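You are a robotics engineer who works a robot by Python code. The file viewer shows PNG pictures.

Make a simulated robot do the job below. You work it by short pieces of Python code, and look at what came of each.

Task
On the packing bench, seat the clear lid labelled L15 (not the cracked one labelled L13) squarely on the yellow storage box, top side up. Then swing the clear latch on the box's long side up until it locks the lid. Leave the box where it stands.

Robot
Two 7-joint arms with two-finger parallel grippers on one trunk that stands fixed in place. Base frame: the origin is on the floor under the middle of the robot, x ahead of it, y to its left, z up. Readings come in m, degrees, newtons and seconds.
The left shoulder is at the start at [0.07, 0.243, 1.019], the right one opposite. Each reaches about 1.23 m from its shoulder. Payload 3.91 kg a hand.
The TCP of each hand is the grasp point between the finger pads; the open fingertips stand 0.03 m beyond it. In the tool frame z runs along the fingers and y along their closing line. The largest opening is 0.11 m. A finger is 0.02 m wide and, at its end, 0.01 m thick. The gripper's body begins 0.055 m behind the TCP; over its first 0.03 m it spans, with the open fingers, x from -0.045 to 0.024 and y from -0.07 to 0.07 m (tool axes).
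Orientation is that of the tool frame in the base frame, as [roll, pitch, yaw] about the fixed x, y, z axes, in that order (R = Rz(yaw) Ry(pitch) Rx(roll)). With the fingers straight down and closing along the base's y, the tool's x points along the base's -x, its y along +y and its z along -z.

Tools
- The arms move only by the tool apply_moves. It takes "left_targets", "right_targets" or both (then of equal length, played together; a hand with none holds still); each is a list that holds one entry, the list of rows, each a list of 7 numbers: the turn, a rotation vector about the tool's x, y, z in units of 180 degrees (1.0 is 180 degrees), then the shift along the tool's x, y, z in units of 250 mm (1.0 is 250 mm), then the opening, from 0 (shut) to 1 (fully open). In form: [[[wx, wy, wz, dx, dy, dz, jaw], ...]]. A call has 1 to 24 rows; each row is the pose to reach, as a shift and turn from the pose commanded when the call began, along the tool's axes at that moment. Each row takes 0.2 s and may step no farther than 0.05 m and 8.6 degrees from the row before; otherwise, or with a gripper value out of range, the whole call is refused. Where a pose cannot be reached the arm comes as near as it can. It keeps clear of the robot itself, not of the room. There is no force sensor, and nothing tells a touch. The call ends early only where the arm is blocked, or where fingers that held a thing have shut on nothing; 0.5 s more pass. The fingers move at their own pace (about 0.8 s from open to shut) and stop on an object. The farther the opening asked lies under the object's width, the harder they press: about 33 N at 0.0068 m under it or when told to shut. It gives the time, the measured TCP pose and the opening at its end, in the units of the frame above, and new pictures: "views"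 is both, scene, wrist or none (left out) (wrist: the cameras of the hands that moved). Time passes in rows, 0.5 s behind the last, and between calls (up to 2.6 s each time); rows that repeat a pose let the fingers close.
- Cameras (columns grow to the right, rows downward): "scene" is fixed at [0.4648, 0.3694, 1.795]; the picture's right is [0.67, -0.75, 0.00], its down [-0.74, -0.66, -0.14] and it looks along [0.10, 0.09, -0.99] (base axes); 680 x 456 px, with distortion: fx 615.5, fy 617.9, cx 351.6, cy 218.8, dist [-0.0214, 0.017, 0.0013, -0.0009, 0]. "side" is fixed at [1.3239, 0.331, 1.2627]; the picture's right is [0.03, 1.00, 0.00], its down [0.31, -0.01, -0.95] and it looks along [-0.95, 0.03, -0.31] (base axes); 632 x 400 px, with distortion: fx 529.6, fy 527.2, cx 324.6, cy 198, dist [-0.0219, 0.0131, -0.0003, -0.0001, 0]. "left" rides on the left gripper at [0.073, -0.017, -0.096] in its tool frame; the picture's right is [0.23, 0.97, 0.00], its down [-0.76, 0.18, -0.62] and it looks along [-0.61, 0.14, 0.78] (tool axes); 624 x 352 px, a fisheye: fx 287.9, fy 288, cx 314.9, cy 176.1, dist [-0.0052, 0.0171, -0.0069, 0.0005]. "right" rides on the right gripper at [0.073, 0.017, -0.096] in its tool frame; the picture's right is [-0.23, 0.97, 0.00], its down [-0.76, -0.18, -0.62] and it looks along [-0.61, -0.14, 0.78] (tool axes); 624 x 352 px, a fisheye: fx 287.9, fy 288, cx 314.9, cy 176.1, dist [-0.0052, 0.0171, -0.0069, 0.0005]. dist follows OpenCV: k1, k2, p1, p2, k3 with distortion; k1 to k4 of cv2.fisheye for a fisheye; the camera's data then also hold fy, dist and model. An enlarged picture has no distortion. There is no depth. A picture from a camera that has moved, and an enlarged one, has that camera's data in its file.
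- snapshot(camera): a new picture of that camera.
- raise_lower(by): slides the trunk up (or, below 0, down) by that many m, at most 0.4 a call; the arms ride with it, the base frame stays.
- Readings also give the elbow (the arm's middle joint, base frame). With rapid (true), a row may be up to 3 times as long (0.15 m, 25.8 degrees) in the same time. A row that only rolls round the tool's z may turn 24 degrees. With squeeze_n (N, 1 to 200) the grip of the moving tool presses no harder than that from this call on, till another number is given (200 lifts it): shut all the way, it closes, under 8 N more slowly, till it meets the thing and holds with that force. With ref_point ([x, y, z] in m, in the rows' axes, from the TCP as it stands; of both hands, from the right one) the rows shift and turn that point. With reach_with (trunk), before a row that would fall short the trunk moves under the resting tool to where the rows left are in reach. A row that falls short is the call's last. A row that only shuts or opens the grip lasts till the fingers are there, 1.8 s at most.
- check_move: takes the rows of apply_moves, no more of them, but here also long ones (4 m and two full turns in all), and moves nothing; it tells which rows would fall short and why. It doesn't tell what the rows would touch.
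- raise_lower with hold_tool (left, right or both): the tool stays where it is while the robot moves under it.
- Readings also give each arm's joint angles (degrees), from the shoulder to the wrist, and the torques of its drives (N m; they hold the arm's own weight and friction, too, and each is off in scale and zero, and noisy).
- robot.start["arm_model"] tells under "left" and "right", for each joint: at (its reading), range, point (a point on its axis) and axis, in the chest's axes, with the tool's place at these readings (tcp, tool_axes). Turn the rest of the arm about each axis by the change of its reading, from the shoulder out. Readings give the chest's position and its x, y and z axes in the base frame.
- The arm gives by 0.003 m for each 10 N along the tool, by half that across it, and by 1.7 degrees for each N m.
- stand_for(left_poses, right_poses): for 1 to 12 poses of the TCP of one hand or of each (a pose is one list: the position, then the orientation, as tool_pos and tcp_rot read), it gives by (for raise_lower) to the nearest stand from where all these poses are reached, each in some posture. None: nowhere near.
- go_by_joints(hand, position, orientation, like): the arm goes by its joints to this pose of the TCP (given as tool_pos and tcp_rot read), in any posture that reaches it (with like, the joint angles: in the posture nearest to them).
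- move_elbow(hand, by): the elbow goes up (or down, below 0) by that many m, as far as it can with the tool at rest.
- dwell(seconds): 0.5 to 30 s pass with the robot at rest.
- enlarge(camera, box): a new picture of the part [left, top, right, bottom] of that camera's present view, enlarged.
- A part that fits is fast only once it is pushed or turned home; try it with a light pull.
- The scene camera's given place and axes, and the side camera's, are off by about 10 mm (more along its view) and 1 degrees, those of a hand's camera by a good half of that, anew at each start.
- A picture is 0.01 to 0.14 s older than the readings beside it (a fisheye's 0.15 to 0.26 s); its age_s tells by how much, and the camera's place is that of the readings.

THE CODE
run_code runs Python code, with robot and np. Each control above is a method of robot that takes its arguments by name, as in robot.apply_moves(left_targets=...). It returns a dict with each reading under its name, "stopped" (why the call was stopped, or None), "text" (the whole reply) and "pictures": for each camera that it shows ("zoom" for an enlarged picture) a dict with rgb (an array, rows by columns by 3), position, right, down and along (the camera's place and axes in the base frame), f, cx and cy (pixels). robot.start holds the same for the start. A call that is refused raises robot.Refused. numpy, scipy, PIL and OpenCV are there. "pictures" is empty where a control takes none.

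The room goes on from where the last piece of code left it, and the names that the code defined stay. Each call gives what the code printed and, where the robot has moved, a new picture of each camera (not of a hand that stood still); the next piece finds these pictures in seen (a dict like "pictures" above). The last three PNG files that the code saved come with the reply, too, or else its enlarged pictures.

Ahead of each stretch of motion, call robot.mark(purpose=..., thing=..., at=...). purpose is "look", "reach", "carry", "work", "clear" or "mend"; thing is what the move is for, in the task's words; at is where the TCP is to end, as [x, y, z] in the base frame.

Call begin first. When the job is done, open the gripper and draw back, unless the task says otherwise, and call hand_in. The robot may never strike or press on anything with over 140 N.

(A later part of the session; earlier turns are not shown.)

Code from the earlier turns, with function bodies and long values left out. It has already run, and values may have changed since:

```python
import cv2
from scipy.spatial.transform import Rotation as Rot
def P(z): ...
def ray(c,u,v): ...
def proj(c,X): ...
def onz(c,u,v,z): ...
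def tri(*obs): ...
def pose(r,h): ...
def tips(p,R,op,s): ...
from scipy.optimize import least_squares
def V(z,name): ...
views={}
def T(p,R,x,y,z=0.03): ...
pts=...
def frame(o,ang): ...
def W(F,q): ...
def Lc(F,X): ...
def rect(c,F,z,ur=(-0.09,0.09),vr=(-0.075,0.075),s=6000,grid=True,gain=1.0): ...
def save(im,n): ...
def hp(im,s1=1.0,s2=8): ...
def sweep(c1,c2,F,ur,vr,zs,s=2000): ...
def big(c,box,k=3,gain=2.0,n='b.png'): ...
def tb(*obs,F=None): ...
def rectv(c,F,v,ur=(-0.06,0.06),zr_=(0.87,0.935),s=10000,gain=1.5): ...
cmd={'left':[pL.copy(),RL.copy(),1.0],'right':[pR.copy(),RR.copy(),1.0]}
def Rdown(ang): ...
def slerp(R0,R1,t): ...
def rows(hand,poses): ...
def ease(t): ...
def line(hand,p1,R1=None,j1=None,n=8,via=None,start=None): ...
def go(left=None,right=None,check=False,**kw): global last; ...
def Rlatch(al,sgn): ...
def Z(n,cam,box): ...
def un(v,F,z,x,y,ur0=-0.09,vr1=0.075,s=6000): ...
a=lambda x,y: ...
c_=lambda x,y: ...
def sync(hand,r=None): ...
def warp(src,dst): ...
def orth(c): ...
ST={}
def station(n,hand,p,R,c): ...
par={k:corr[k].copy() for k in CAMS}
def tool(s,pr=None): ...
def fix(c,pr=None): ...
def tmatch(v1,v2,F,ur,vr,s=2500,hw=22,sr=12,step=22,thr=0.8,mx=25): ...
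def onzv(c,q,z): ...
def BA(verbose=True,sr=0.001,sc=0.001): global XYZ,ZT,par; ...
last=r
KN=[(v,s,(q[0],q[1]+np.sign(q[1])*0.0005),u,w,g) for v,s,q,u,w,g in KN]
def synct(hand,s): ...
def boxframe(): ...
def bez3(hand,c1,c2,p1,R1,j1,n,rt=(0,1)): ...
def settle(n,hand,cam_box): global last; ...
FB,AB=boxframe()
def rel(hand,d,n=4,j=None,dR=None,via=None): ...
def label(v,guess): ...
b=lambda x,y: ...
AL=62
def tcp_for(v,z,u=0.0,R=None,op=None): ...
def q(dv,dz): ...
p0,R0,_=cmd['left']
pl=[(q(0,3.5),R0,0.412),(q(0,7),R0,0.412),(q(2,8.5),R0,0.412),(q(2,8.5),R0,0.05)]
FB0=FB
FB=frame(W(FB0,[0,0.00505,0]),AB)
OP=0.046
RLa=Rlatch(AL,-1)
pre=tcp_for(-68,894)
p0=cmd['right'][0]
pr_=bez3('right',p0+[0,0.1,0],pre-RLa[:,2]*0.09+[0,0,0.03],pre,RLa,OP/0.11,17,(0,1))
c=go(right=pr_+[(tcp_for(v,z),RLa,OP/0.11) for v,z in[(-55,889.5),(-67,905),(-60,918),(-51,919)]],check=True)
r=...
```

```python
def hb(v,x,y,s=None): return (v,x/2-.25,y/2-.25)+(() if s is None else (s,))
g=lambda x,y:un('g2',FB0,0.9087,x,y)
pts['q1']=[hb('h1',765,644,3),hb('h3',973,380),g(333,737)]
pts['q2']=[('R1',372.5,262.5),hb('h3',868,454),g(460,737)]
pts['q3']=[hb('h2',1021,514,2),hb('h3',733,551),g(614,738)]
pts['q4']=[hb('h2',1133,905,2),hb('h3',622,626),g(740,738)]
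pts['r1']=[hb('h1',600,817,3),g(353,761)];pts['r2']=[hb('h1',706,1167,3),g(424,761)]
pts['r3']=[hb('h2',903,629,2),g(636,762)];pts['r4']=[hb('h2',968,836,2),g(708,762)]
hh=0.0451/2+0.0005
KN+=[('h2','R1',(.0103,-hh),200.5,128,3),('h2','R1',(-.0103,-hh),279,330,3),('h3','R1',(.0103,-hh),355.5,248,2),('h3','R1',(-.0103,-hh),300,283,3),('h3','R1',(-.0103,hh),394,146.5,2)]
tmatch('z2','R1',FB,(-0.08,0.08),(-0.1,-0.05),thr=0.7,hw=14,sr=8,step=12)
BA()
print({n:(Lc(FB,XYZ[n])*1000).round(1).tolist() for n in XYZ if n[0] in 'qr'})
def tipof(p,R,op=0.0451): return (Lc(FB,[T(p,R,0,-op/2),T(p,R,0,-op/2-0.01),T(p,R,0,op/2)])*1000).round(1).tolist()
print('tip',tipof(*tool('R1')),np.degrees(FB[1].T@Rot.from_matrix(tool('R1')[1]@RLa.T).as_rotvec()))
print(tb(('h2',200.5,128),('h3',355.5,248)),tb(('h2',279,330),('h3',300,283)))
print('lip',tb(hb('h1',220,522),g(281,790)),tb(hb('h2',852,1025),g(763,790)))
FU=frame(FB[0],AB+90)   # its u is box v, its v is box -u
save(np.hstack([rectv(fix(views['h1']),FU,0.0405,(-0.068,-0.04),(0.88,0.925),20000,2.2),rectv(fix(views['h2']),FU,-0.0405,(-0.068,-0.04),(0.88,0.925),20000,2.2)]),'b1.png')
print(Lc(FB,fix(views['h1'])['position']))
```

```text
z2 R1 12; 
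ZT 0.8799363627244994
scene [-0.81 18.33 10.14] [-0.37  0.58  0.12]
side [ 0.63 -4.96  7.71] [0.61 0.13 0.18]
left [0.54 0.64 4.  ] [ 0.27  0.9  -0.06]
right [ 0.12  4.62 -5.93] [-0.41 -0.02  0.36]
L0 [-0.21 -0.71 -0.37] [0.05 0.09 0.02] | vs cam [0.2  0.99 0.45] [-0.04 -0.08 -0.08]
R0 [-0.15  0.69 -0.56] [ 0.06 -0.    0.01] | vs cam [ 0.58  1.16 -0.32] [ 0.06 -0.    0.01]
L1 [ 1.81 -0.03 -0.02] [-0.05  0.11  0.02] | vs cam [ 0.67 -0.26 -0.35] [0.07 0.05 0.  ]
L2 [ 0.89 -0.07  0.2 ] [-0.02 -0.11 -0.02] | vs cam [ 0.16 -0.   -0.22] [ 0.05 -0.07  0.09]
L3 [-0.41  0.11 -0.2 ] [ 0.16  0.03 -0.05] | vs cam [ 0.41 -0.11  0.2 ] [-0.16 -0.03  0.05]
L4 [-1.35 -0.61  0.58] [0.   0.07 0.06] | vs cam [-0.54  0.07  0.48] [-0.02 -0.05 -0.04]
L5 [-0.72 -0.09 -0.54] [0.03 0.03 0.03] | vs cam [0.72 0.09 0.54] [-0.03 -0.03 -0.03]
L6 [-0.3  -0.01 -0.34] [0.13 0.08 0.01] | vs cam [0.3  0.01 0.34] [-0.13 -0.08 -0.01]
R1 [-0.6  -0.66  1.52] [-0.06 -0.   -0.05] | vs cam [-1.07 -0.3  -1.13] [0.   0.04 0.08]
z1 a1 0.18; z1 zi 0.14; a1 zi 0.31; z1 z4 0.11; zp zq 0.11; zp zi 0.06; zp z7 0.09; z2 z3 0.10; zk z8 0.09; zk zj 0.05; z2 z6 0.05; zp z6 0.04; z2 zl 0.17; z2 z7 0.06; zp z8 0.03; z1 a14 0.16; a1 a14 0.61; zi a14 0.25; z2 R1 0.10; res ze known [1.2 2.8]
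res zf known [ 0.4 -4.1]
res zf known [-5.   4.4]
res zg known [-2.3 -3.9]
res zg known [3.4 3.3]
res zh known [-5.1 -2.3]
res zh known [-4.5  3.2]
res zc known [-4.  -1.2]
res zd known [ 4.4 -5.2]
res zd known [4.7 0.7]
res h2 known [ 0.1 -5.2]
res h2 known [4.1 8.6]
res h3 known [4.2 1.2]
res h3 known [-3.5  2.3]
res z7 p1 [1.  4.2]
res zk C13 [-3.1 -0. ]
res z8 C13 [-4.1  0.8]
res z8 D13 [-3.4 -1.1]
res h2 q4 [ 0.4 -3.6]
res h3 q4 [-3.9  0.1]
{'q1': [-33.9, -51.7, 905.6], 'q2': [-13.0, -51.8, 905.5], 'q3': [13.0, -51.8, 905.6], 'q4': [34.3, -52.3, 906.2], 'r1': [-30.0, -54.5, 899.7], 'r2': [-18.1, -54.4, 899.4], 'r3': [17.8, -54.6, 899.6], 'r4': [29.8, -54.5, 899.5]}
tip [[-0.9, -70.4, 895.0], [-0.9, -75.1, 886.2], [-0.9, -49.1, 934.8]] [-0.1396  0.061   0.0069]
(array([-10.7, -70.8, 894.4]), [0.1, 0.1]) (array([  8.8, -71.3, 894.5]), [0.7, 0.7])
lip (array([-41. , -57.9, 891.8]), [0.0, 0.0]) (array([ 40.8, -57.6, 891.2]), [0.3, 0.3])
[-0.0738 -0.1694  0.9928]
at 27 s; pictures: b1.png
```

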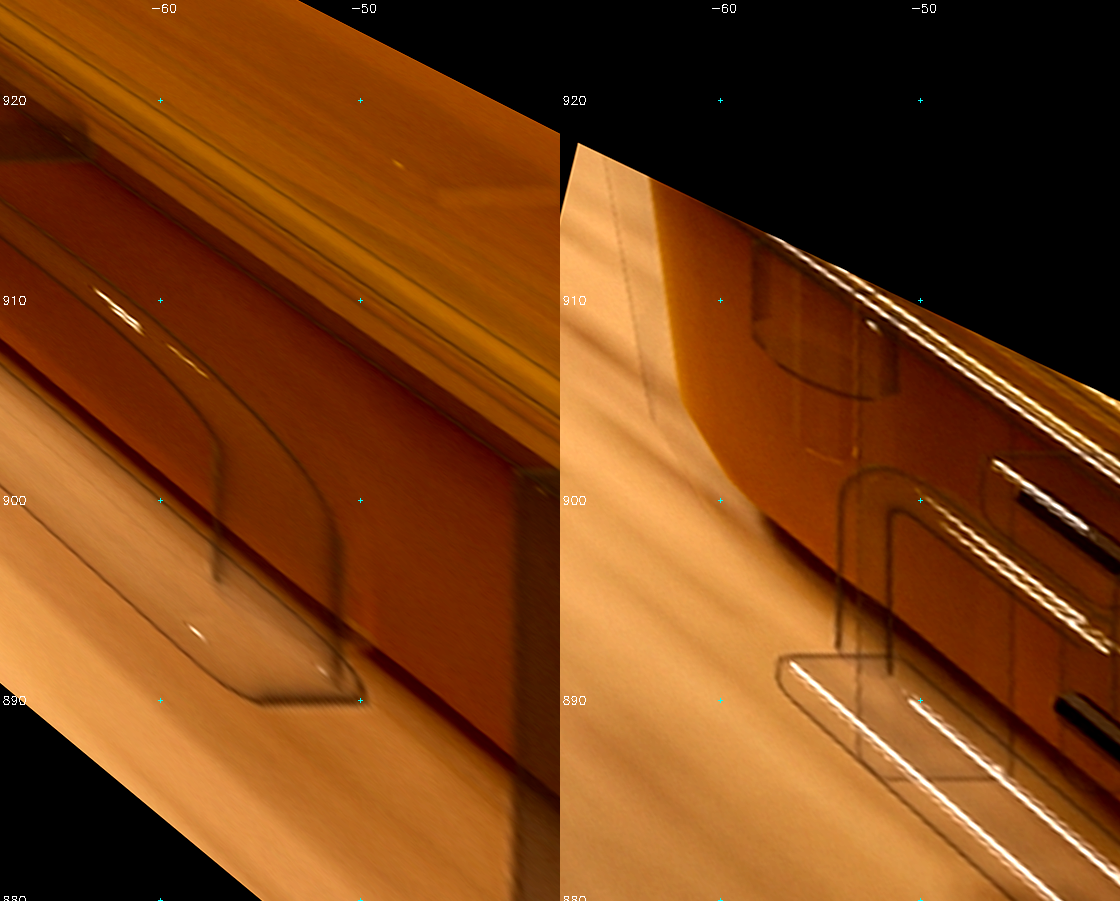

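```python
PV=np.array([-51.8,905.55])
Z('Rref','right',[230,30,350,190])['st']='R1';Z('Sref','side',[315,265,400,335])
def peak(m):
    j,i=np.unravel_index(m.argmax(),m.shape);j=np.clip(j,1,m.shape[0]-2);i=np.clip(i,1,m.shape[1]-2)
    f=lambda a,b,c:0.5*(a-c)/(a-2*b+c)
    return np.array([i+f(*m[j,i-1:i+2]),j+f(*m[j-1:j+2,i])]),m.max()
def patch(c,X0,e1,e2,hw,s=8000):
    a=np.arange(-hw,hw+1)/s;A,B=np.meshgrid(a,a)
    p=proj(c,X0+A.ravel()[:,None]*e1+B.ravel()[:,None]*e2).reshape(A.shape+(2,)).astype(np.float32)
    return hp(cv2.remap(np.ascontiguousarray(c['rgb']),p[...,0],p[...,1],cv2.INTER_CUBIC),1.2,8)
def locate(n):
    settle(n,'right',[230,30,350,190]);Z(n+'s','side',[315,265,400,335]);op=last['right_opening']
    par[n][:3]=(ST[n]['pc']-ST[n]['p'])/2
    e1=FB[1][:,0];e2=np.array([0,0,1.]);obs=[]
    for X in [XYZ['q1'],XYZ['q2'],XYZ['q3'],W(FB,[-.043,-.052,.885]),W(FB,[-.043,-.046,.9205]),W(FB,[-.047,-.051,.907])]:
        d,sc=peak(cv2.matchTemplate(patch(fix(views[n]),X,e1,e2,56),patch(fix(views['Rref']),X,e1,e2,24),cv2.TM_CCOEFF_NORMED));d=(d-32)/8000
        if sc>0.6: obs.append((X,proj(fix(views[n]),X+d[0]*e1+d[1]*e2)[0]))
    so=[];cs=fix(views['Sref'])
    for y,z in [(1,0.028),(-1,0.01)]:
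        q0=proj(cs,T(*tool('R1'),0,y*0.0451/2,z))[0];i,j=q0.round().astype(int);q1=proj(cs,T(*tool(n),0,y*op/2,z))[0].round().astype(int)
        A=hp(views['Sref']['rgb'],1,6)[j-30:j+31,i-30:i+31];B=np.pad(hp(views[n+'s']['rgb'],1,6),60)[q1[1]+10:q1[1]+111,q1[0]+10:q1[0]+111]
        d,sc=peak(cv2.matchTemplate(B,A,cv2.TM_CCOEFF_NORMED))
        if sc>0.55: so.append(((0,y*op/2,z),q1+d-20+(q0-[i,j])))
    def res(x):
        pr=dict(par);pr[n]=x;c=fix(views[n],pr);p,R=tool(n,pr)
        r=[x[:3]/.001,x[3:]/.002,(p-ST[n]['pc'])/.001,Rot.from_matrix(R@ST[n]['Rc'].T).as_rotvec()/.002]
        r+=[(proj(c,X)[0]-q_)/1.0 for X,q_ in obs]+[(proj(cs,T(p,R,*t))[0]-q_)/0.7 for t,q_ in so]
        return np.concatenate(r)
    s=least_squares(res,par[n],loss='soft_l1',x_scale=.001);par[n]=s.x
    print(len(obs),len(so),'res',s.fun[12:].round(1))
    t=tipof(*tool(n),op);e=np.array(t[0][1:])-PV
    print('tip',t,'r %.1f phi %.0f'%(np.linalg.norm(e),np.degrees(np.arctan2(-e[0],-e[1]))),'cmd tip',tipof(*cmd['right'][:2],op)[0],last['right_joint torques'])
    return np.array(t[0])
OP=0.0451;JR=cmd['right'][2]
synct('right','R1');RLa=cmd['right'][1].copy()
r=go(right=line('right',tcp_for(-60,889.8,-0.9),n=4,via=tcp_for(-66,890.5,-0.9)))
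tip=locate('R2')
```

```text
right pos [0.6868 0.3962 0.9239] err mm [ 0.7 -1.4  0.1] rot err [0.06 0.   0.05] open 0.0451 
 q [81.3, 2.3, -81.7, 102.2, -147.7, 60.7, -30.6] tau [42.46, -2.0, 21.75, 0.94, -0.69, -0.84, 0.05]
stopped None t 27.7
R2 read [  0.6 -76.4 923.9] cam [  1.  -76.8 925.2] 0.0451
6 2 res [-0.1 -0.2  0.3 -0.2 -0.2 -0.  -0.   0.3 -0.2 -0.  -0.1  0.2 -0.4 -0.1
  0.   0.5]
tip [[-0.1, -60.9, 889.9], [-0.1, -65.6, 881.1], [-0.1, -39.6, 929.7]] r 18.1 phi 30 cmd tip [-0.9, -60.0, 889.8] [42.63, -2.34, 22.18, 0.72, -0.76, -0.8, 0.05]
at 28 s; pictures: scene, right, side, 106_zoom.png, 109_zoom.png, 110_zoom.png
```

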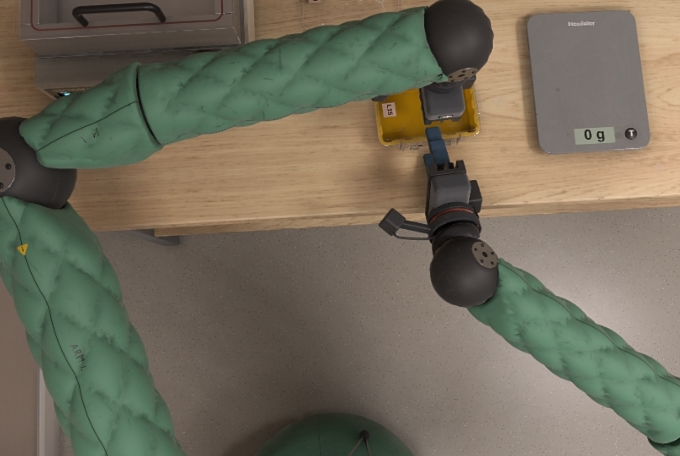

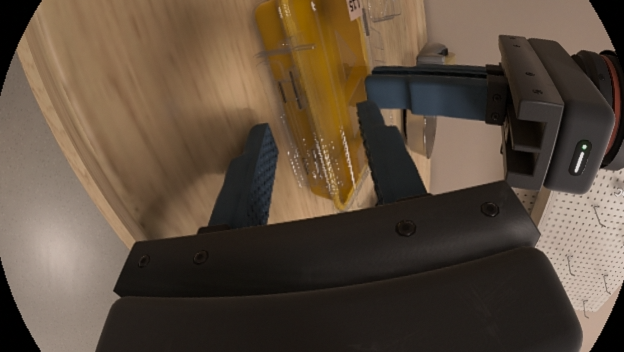

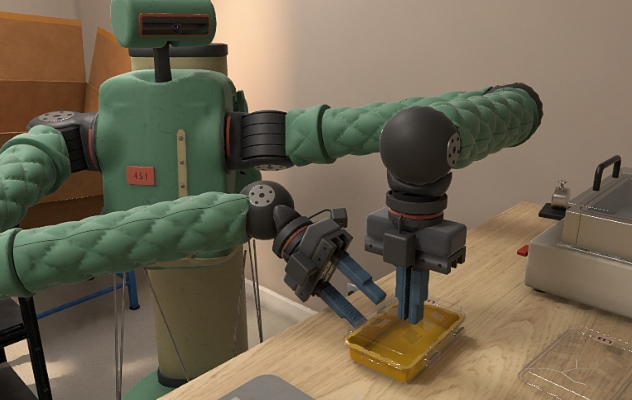

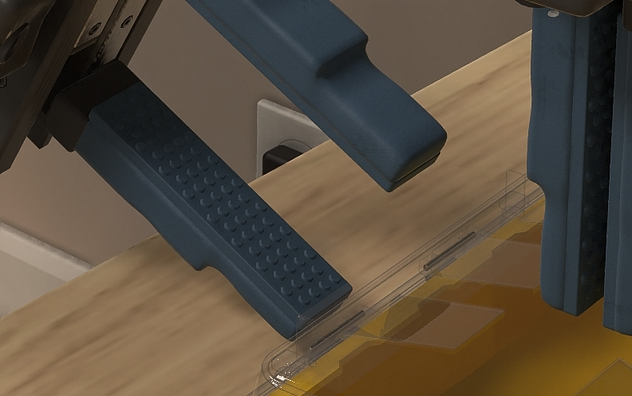

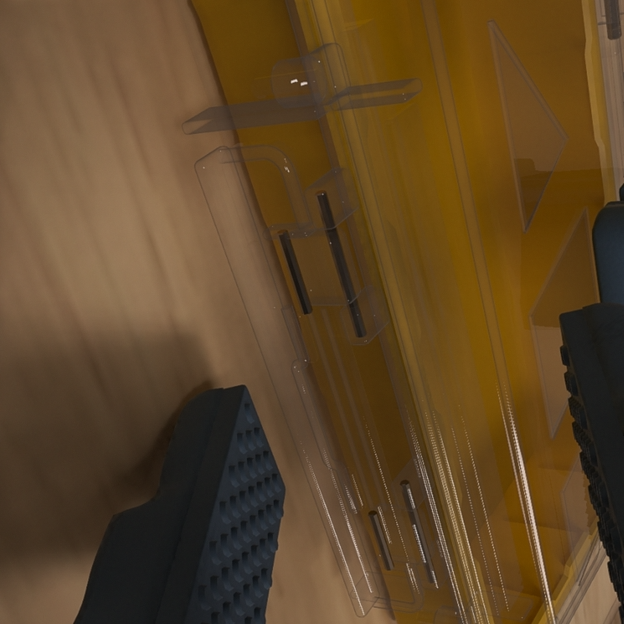

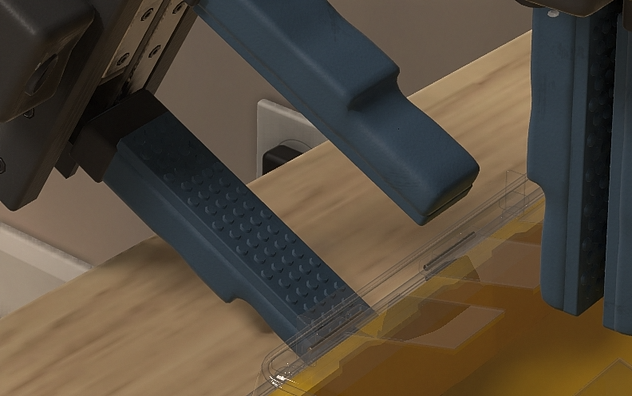

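```python
def tips_(L): return [(tcp_for(v,z,-0.9),RLa,JR) for v,z in L]
r=go(right=tips_([(-59.2,889.3),(-57.3,889.1),(-55.4,889.1),(-54.6,889.1)]))
tip=locate('R3')
Z('i1','right',[250,105,310,165])['st']='R3';big(views['i1'],[0,0,624,624],1.5,2.0,'b1.png');big(views['R3'],[0,0,624,624],1.5,2.0,'b2.png');
```

```text
right pos [0.6905 0.4004 0.9241] err mm [ 0.8 -1.3  1. ] rot err [-0.02  0.07  0.05] open 0.0456 
 q [81.3, 1.9, -81.7, 101.4, -147.5, 60.4, -30.8] tau [42.52, -1.91, 21.42, -0.23, -1.08, -0.96, 0.04]
stopped None t 29.2
R3 read [  0.6 -70.8 924. ] cam [ -0.2 -72.2 923.4] 0.0454
6 2 res [ 0.3 -0.1  1.4 -0.5  0.3 -0.2 -0.4  0.5 -0.8  0.1 -0.4  0.3  0.1 -0.3
 -0.6  0.9]
tip [[-0.1, -55.8, 889.2], [-0.1, -60.5, 880.3], [-0.1, -34.3, 929.2]] r 16.8 phi 14 cmd tip [-0.9, -54.7, 889.0] [42.65, -2.21, 21.49, 0.11, -0.85, -0.74, 0.07]
at 30 s; pictures: scene, right, side, b1.png, b2.png
```

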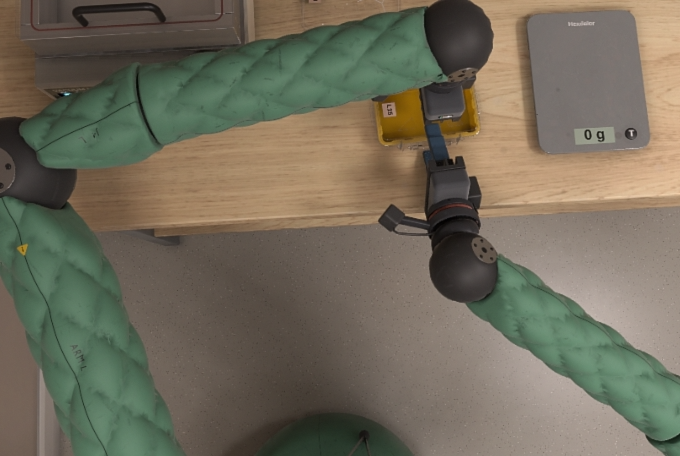

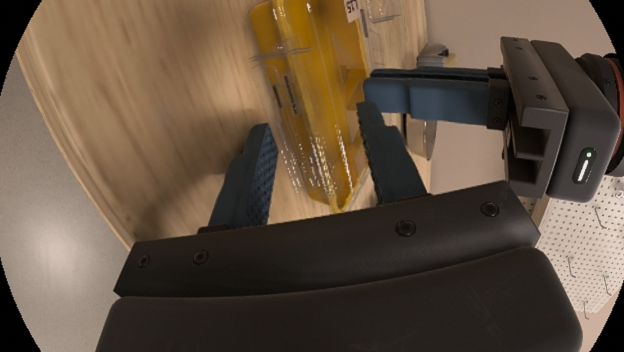

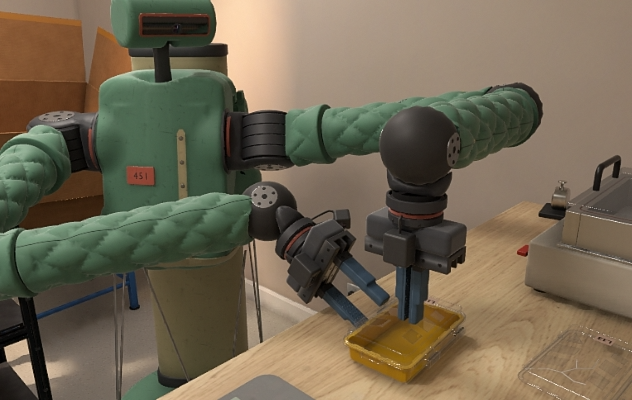

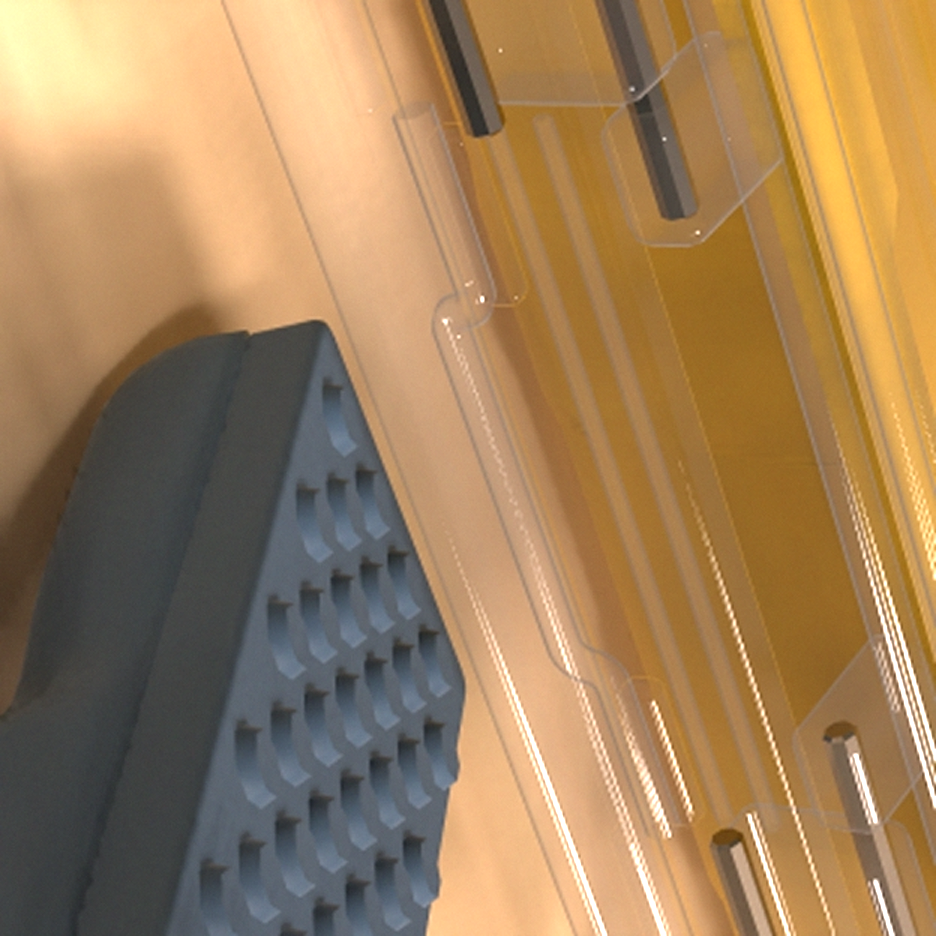

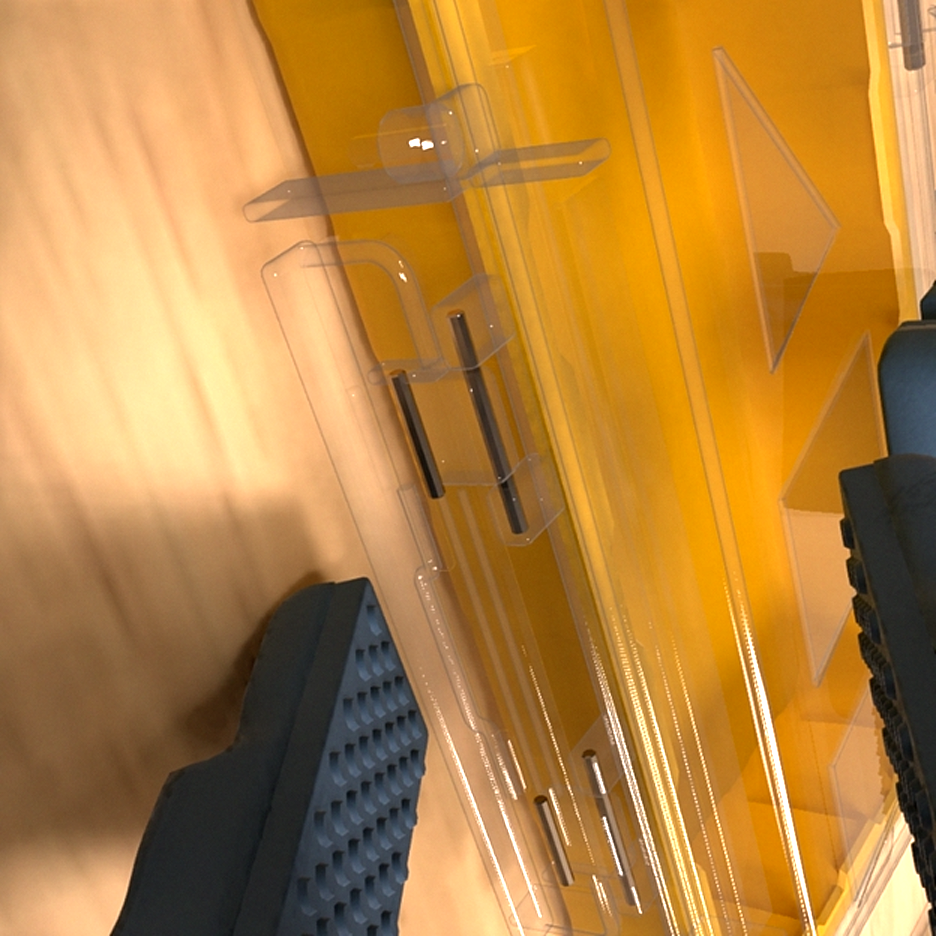

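```python
OFF=np.array([1.0,-0.2])
def pol(r_,ph): a=np.radians(ph);return tuple(PV+OFF+[-r_*np.sin(a),-r_*np.cos(a)])
robot.mark(purpose='work',thing='clear latch on the long side of the box: swing it up',at=[float(x) for x in tcp_for(-51,920)])
r=go(right=tips_([pol(15.6,12),pol(15.3,17),pol(15.0,25),pol(14.7,35),pol(14.5,46),pol(14.4,57),pol(14.4,68),pol(14.4,77)]))
tip=locate('R4')
big(views['R4'],[0,0,624,624],2,2.0,'b2.png');big(views['R4s'],[0,0,632,400],2,1.4,'b3.png');
```

```text
right pos [0.6839 0.3924 0.936 ] err mm [ 1.  -1.5 -0.1] rot err [0.05 0.14 0.05] open 0.0454 
 q [82.0, 2.6, -81.0, 103.0, -146.5, 61.5, -30.7] tau [42.66, -1.76, 21.99, -0.28, -1.01, -0.98, 0.05]
stopped None t 31.6
R4 read [  1.  -81.1 935.8] cam [  1.4 -81.8 935.6] 0.0454
6 2 res [ 0.9 -0.2  0.7  0.2  0.8  0.7 -0.5 -0.5 -1.2  0.7 -1.1  0.  -0.3 -0.2
 -0.4  1. ]
tip [[0.4, -66.9, 902.2], [0.4, -71.7, 893.4], [0.4, -45.4, 942.1]] r 15.5 phi 77 cmd tip [-0.9, -64.9, 902.0] [42.86, -1.43, 22.0, 0.42, -0.99, -0.93, 0.08]
at 32 s; pictures: scene, right, side, b2.png, b3.png
```

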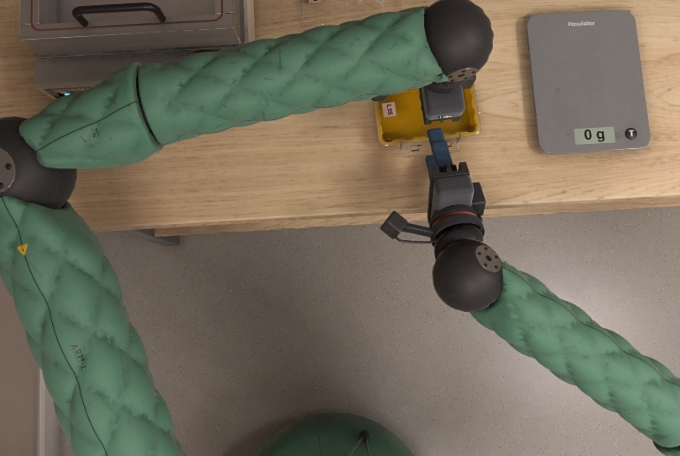

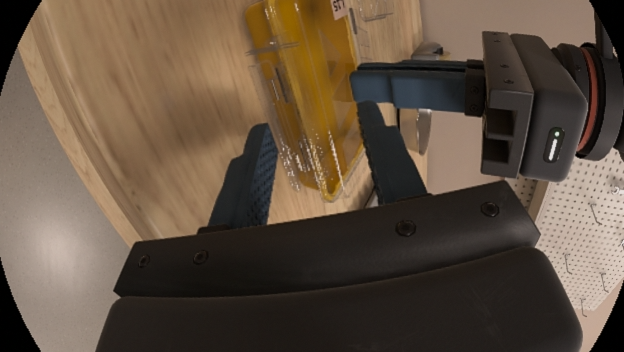

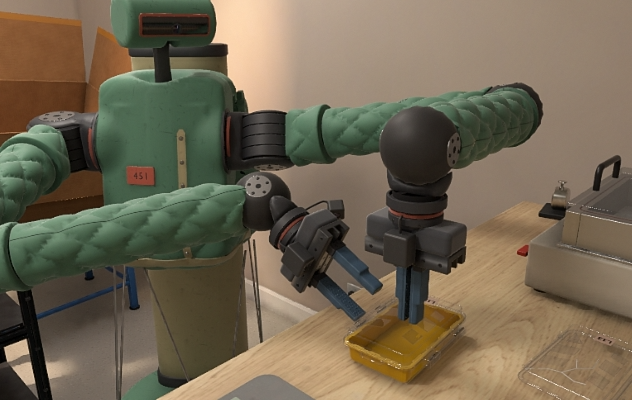

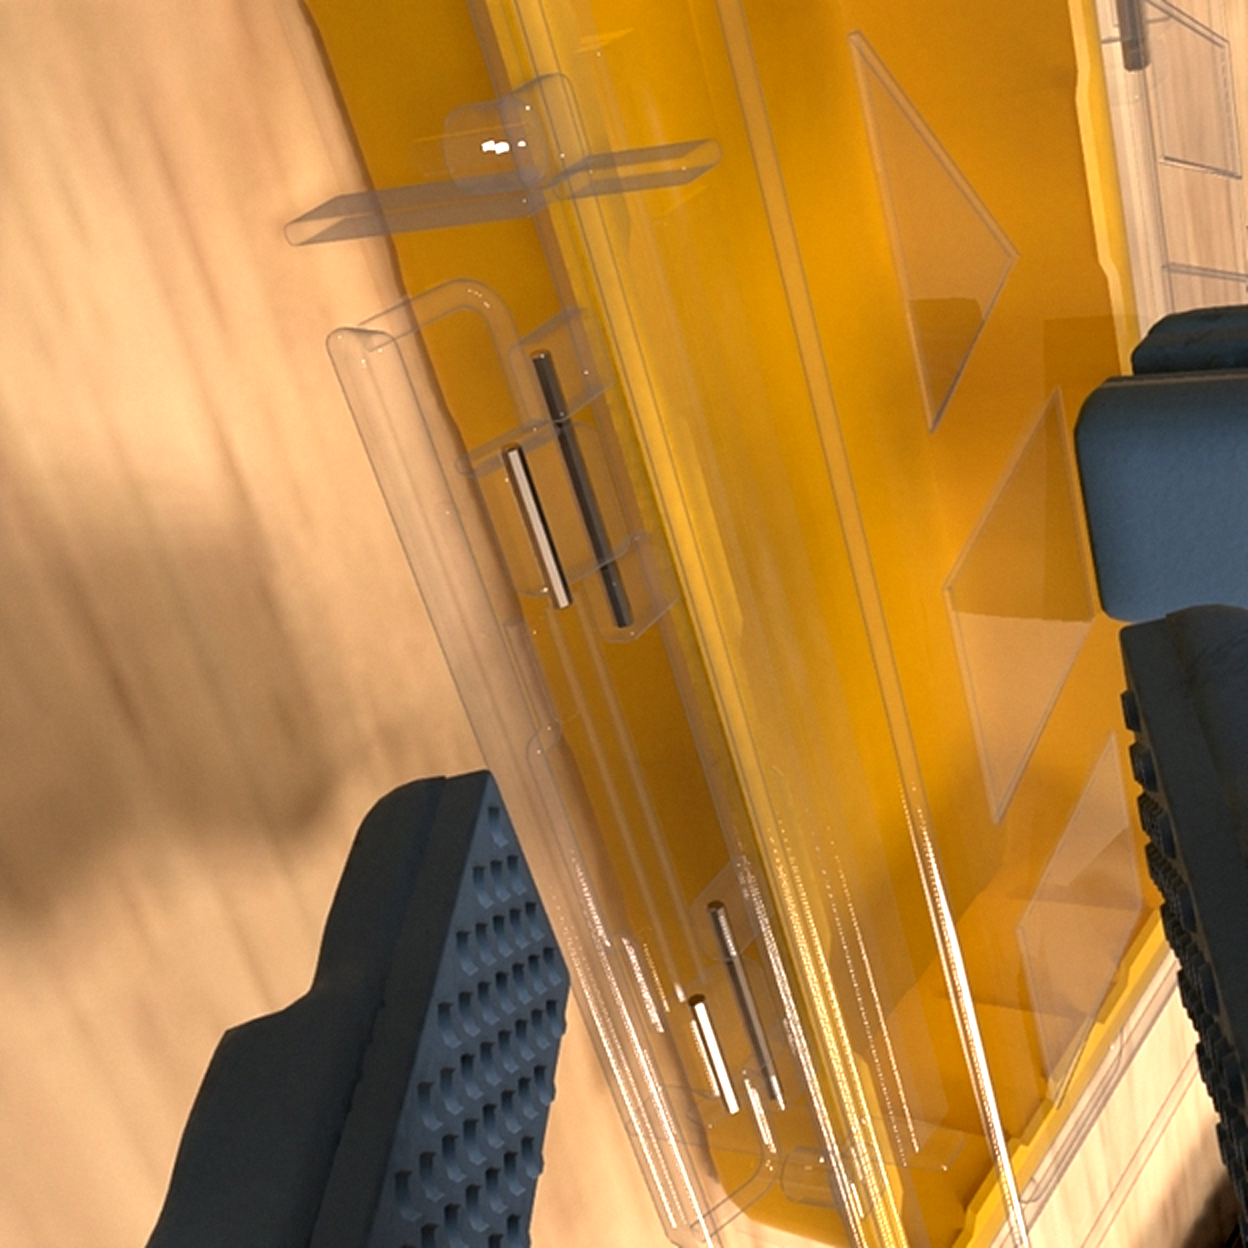

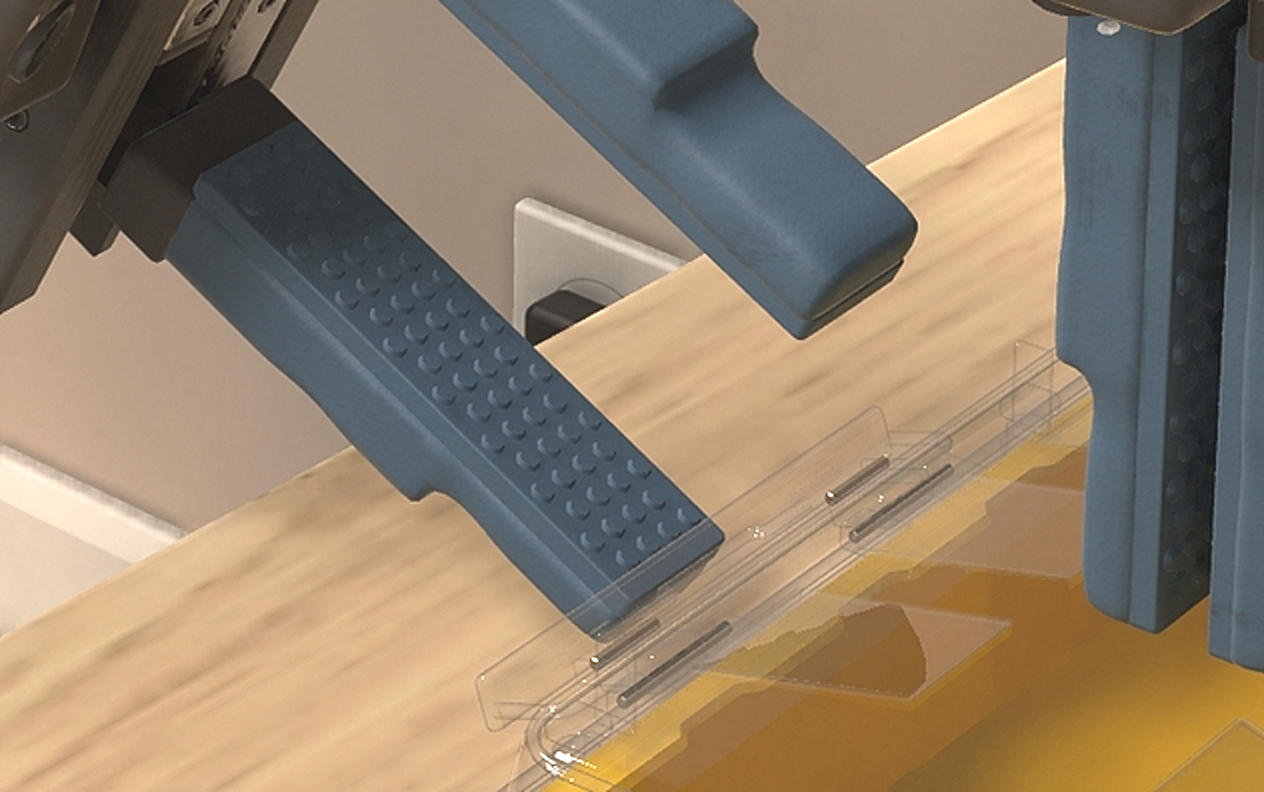

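```python
def theta(X): e=X[1:]-PV;return (np.degrees(np.arctan2(-e[0],-e[1]))-24.3)%360,np.linalg.norm(e)
for a_,b_ in [((512,451),(886,461)),((562,603),(830,498)),((696,1000),(657,622)),((733,1110),(595,662))]:
    X,e=tb(hb('R4',*a_),hb('R4s',*b_));print(X,e,theta(X))
print('pivot',tb(hb('R4',541,356),hb('R4s',950,468)),tb(hb('R4',622,624),hb('R4s',854,536)))
print('lip',tb(hb('R4',372,335),hb('R4s',878,405)))
Z('j1','scene',[390,120,470,170]);save(rect(fix(views['j1']),FB,0.9055,(-.06,.06),(-.08,-.03),10000,gain=2),'b1.png')
```

```text
[-29.7 -58.  905.8] [0.1, 0.1] (np.float64(68.00906278902569), np.float64(6.205038275466158))
[-18.2 -58.3 905.8] [0.0, 0.0] (np.float64(67.90259816176581), np.float64(6.504805915628844))
[ 18.  -58.2 905.7] [0.1, 0.1] (np.float64(67.04262402653858), np.float64(6.401757571167476))
[ 29.8 -58.5 905.9] [0.1, 0.1] (np.float64(68.69034497516557), np.float64(6.709135562797941))
pivot (array([-33.7, -51.3, 905.4]), [0.1, 0.1]) (array([-13.2, -51.7, 905.2]), [0.1, 0.1])
lip (array([-41.2, -66.7, 905.4]), [0.2, 0.2])
at 32 s; pictures: b1.png
```

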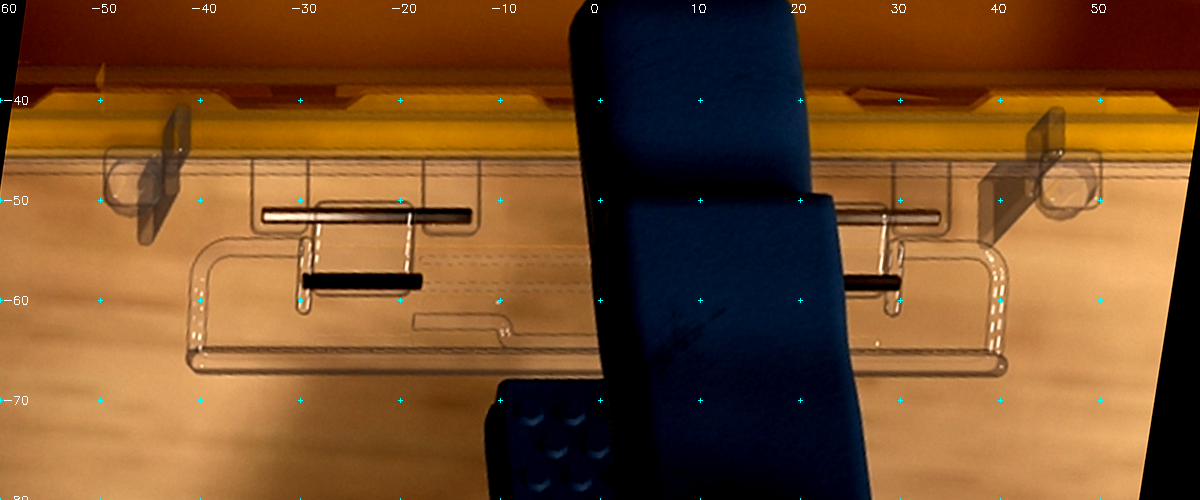

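```python
a=np.radians(AL);nz=np.array([np.sin(a),-np.cos(a)]);ny=np.array([np.cos(a),np.sin(a)])
def ph3(th,pre): return tuple(np.array(pol(15.2,th-0.8))+2.6*ny+pre*nz)
L=[pol(14.4,83),pol(14.4,93),pol(14.4,104),pol(14.4,115),pol(14.4,127)]+[ph3(129,1.0),ph3(140,0.9),ph3(151,0.8),ph3(161,0.7),ph3(170,0.7),ph3(177,0.7),ph3(181,0.7)]
print(np.array(L).round(1).tolist())
r=go(right=tips_(L))
tip=locate('R5');print(last['left_tool_pos'],last['left_joint torques'])
big(views['R5'],[0,0,624,624],2,2.0,'b2.png');big(views['R5s'],[0,0,632,400],2,1.4,'b3.png')
Z('k1','scene',[390,120,470,170]);save(rect(fix(views['k1']),FB,0.9055,(-.06,.06),(-.08,-.03),10000,gain=2),'b1.png')
```

```text
[[-65.1, 903.6], [-65.2, 906.1], [-64.8, 908.8], [-63.9, 911.4], [-62.3, 914.0], [-60.6, 916.6], [-58.7, 918.7], [-56.4, 920.5], [-54.1, 921.6], [-51.8, 922.2], [-50.0, 922.5], [-48.9, 922.5]]
right pos [0.694  0.4044 0.957 ] err mm [ 0.6 -1.6  0.4] rot err [-0.03  0.21  0.05] open 0.0461 
 q [83.5, 1.3, -80.1, 100.6, -144.4, 61.2, -32.0] tau [44.15, -2.87, 22.3, -1.38, -1.2, -1.15, 0.01]
stopped None t 34.8
R5 read [  0.6 -65.2 957.1] cam [  0.7 -66.7 957.9] 0.046
3 2 res [ -1.    2.   19.8 -13.4  -7.2   4.7  -0.5  -0.1  -0.7   1.3]
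tip [[0.2, -51.7, 922.6], [0.2, -56.5, 913.8], [0.4, -29.8, 963.0]] r 17.1 phi -180 cmd tip [-0.9, -49.1, 922.1] [43.71, -2.81, 22.3, -1.55, -1.18, -1.11, 0.06]
[0.7404, 0.458, 0.9533] [28.5, -13.54, 14.57, -1.69, 0.3, 0.15, -0.12]
at 35 s; pictures: scene, right, side, b2.png, b3.png, b1.png
```

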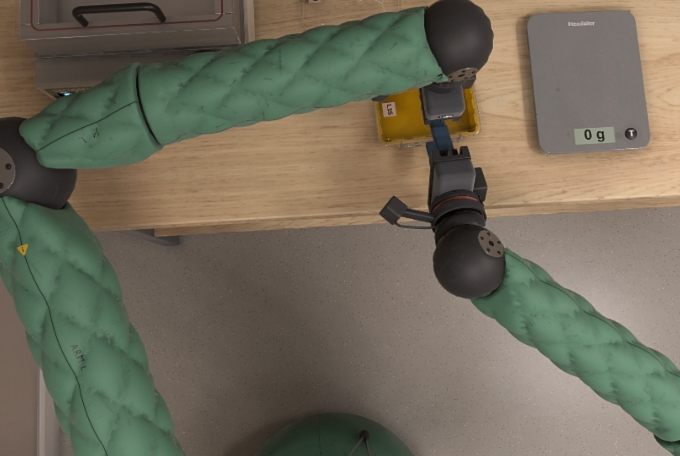

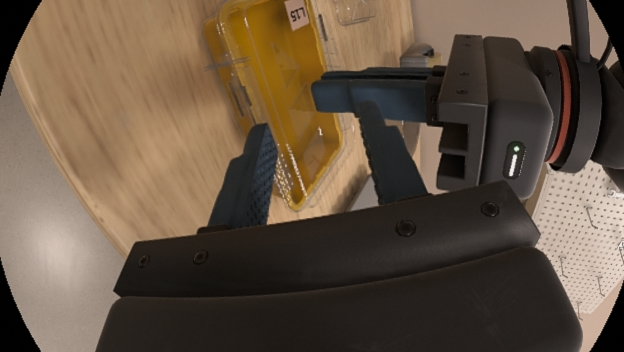

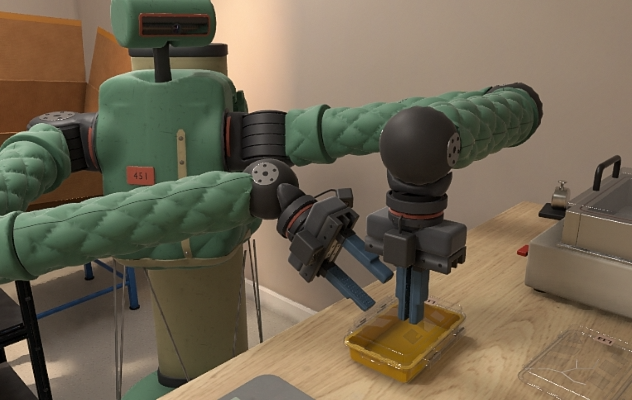

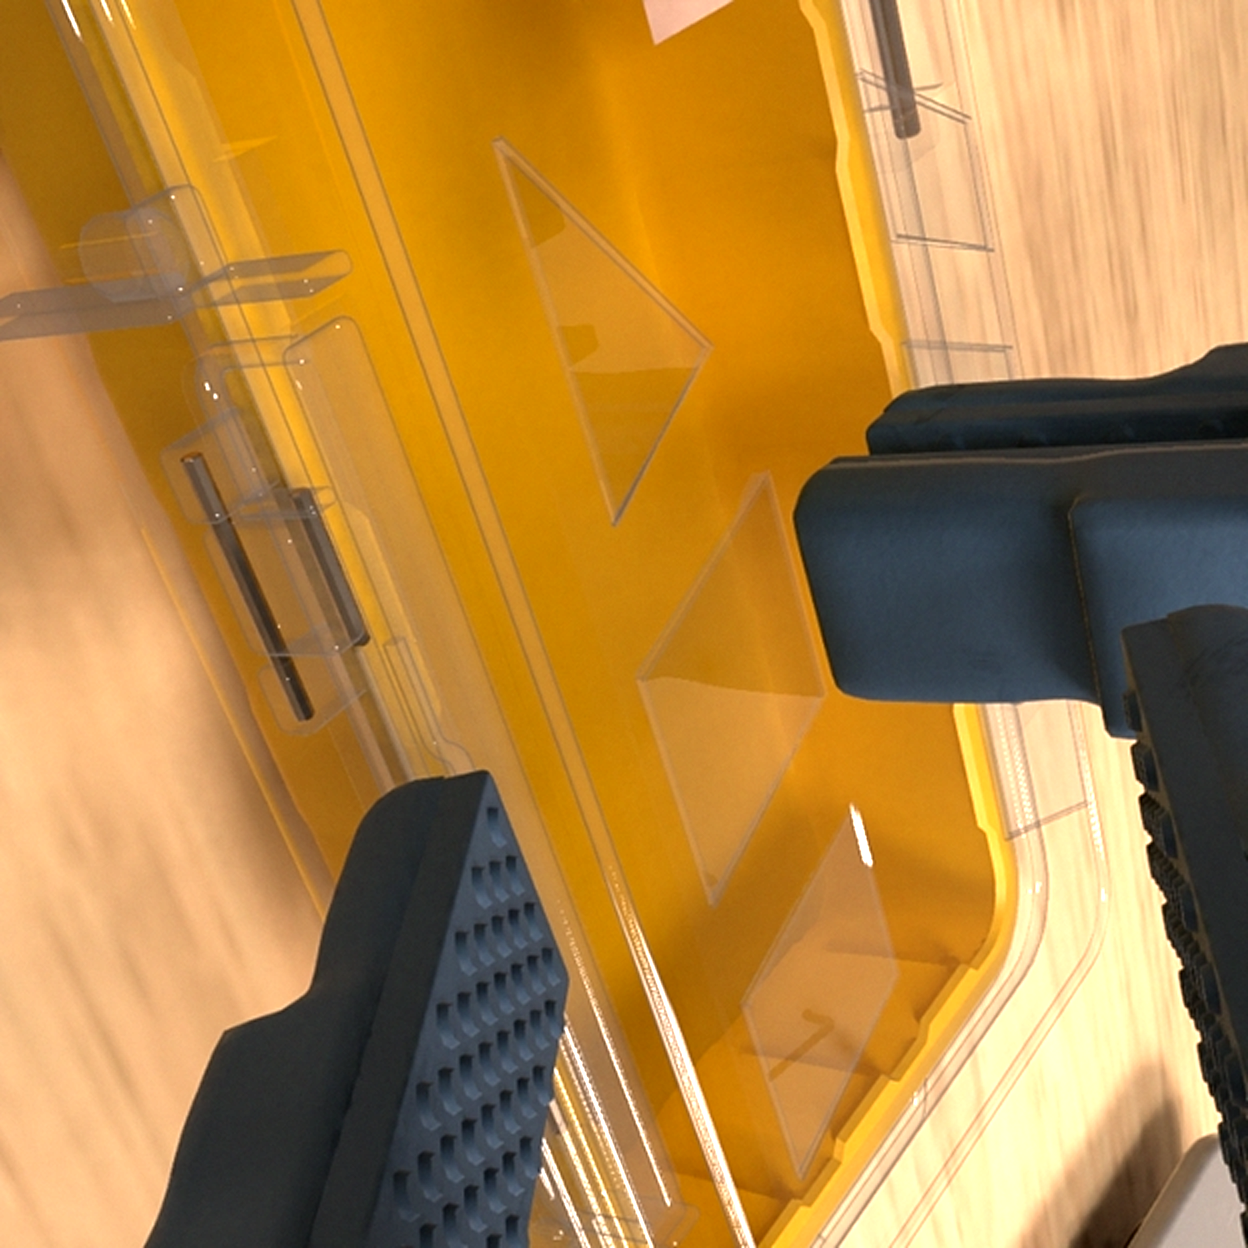

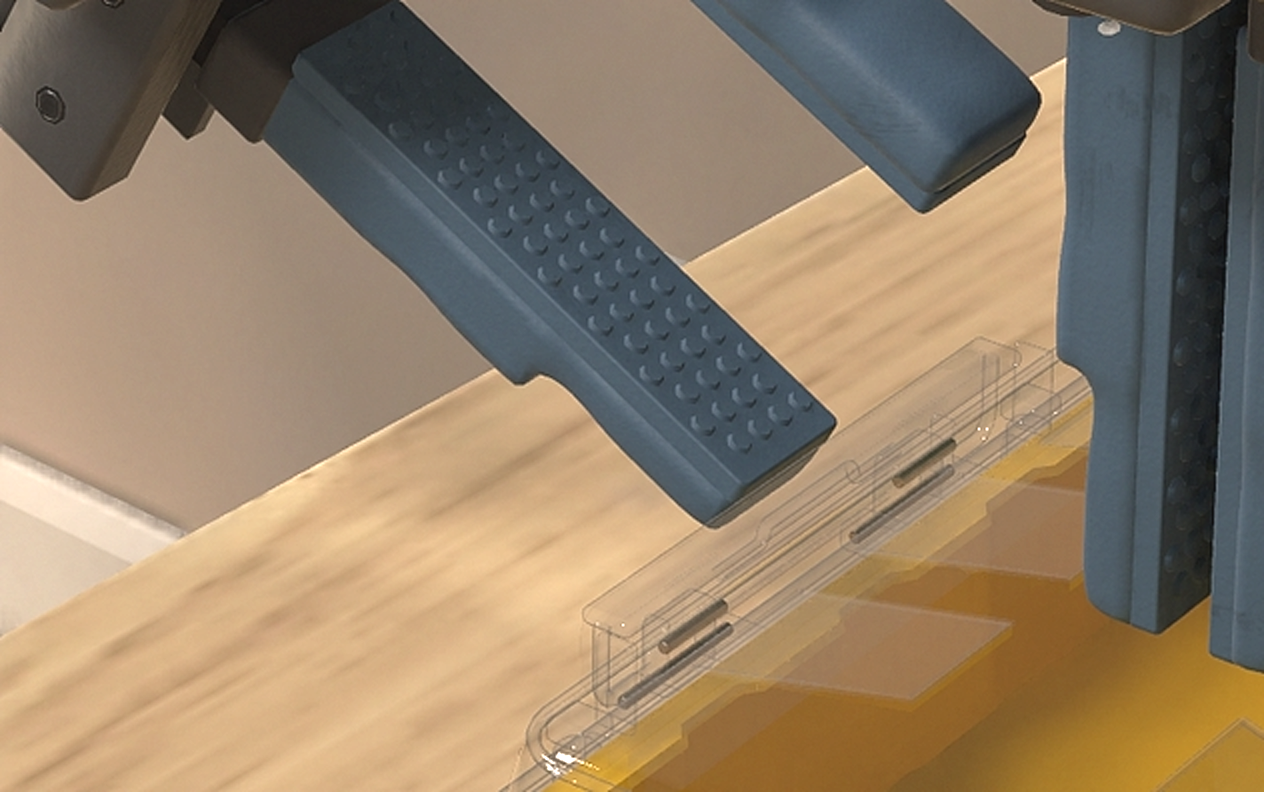

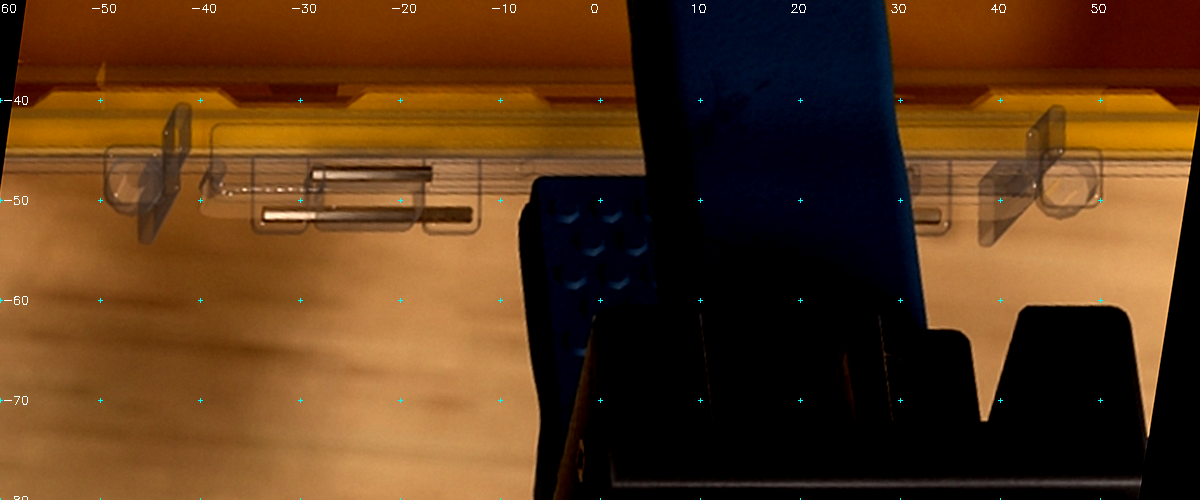

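```python
print([theta(tb(hb('R5',*a_),hb('R5s',*b_))[0]) for a_,b_ in [((304,493),(952,443)),((363,640),(898,481))]])
Z('k2','side',[340,295,400,335]);Z('k3','left',[195,10,245,90])
i0=np.hstack([rectv(fix(views['k2']),FU,s_*0.04,(-0.062,-0.036),(0.9,0.928),22000,2.5) for s_ in (1,-1)])
r=go(right=rel('right',[0,2.0,-0.2],3))
last=robot.dwell(seconds=0.5);print(last['right_opening'],last['right_joint torques'])
Z('k4','side',[340,295,400,335]);Z('k5','left',[195,10,245,90]);Z('k6','scene',[390,120,470,170])
i1=np.hstack([rectv(fix(views['k4']),FU,s_*0.04,(-0.062,-0.036),(0.9,0.928),22000,2.5) for s_ in (1,-1)])
def norm(i): i=i.astype(float);return np.clip((i-i.mean())*1.2+128,0,255).astype(np.uint8)
save(np.vstack([big(views['k2'],[0,0,632,396],1.7,2,None),big(views['k4'],[0,0,632,396],1.7,2,None)]),'b1.png')
save(np.hstack([big(views[n],[0,0,624,624],1,1.8,None) for n in('k3','k5')]),'b2.png')
save(np.vstack([rect(fix(views[n]),FB,0.9055,(-.06,.06),(-.065,-.03),10000,gain=2) for n in('k1','k6')]),'b3.png')
```

```text
[(np.float64(183.97203607943246), np.float64(6.755923326977632)), (np.float64(183.61976642810845), np.float64(6.620611754211255))]
right pos [0.6946 0.4042 0.9594] err mm [-0.1 -3.3  3. ] rot err [-0.17  0.2  -0.05] open 0.0461 
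 q [83.6, 1.2, -80.1, 100.3, -144.2, 61.3, -32.2] tau [43.48, -4.72, 21.61, -1.28, -1.02, -1.67, 0.11]
stopped None t 36.0
0.046 [43.3, -4.18, 21.1, -1.15, -0.97, -1.43, 0.12]
at 37 s; pictures: scene, side, b1.png, b2.png, b3.png
```

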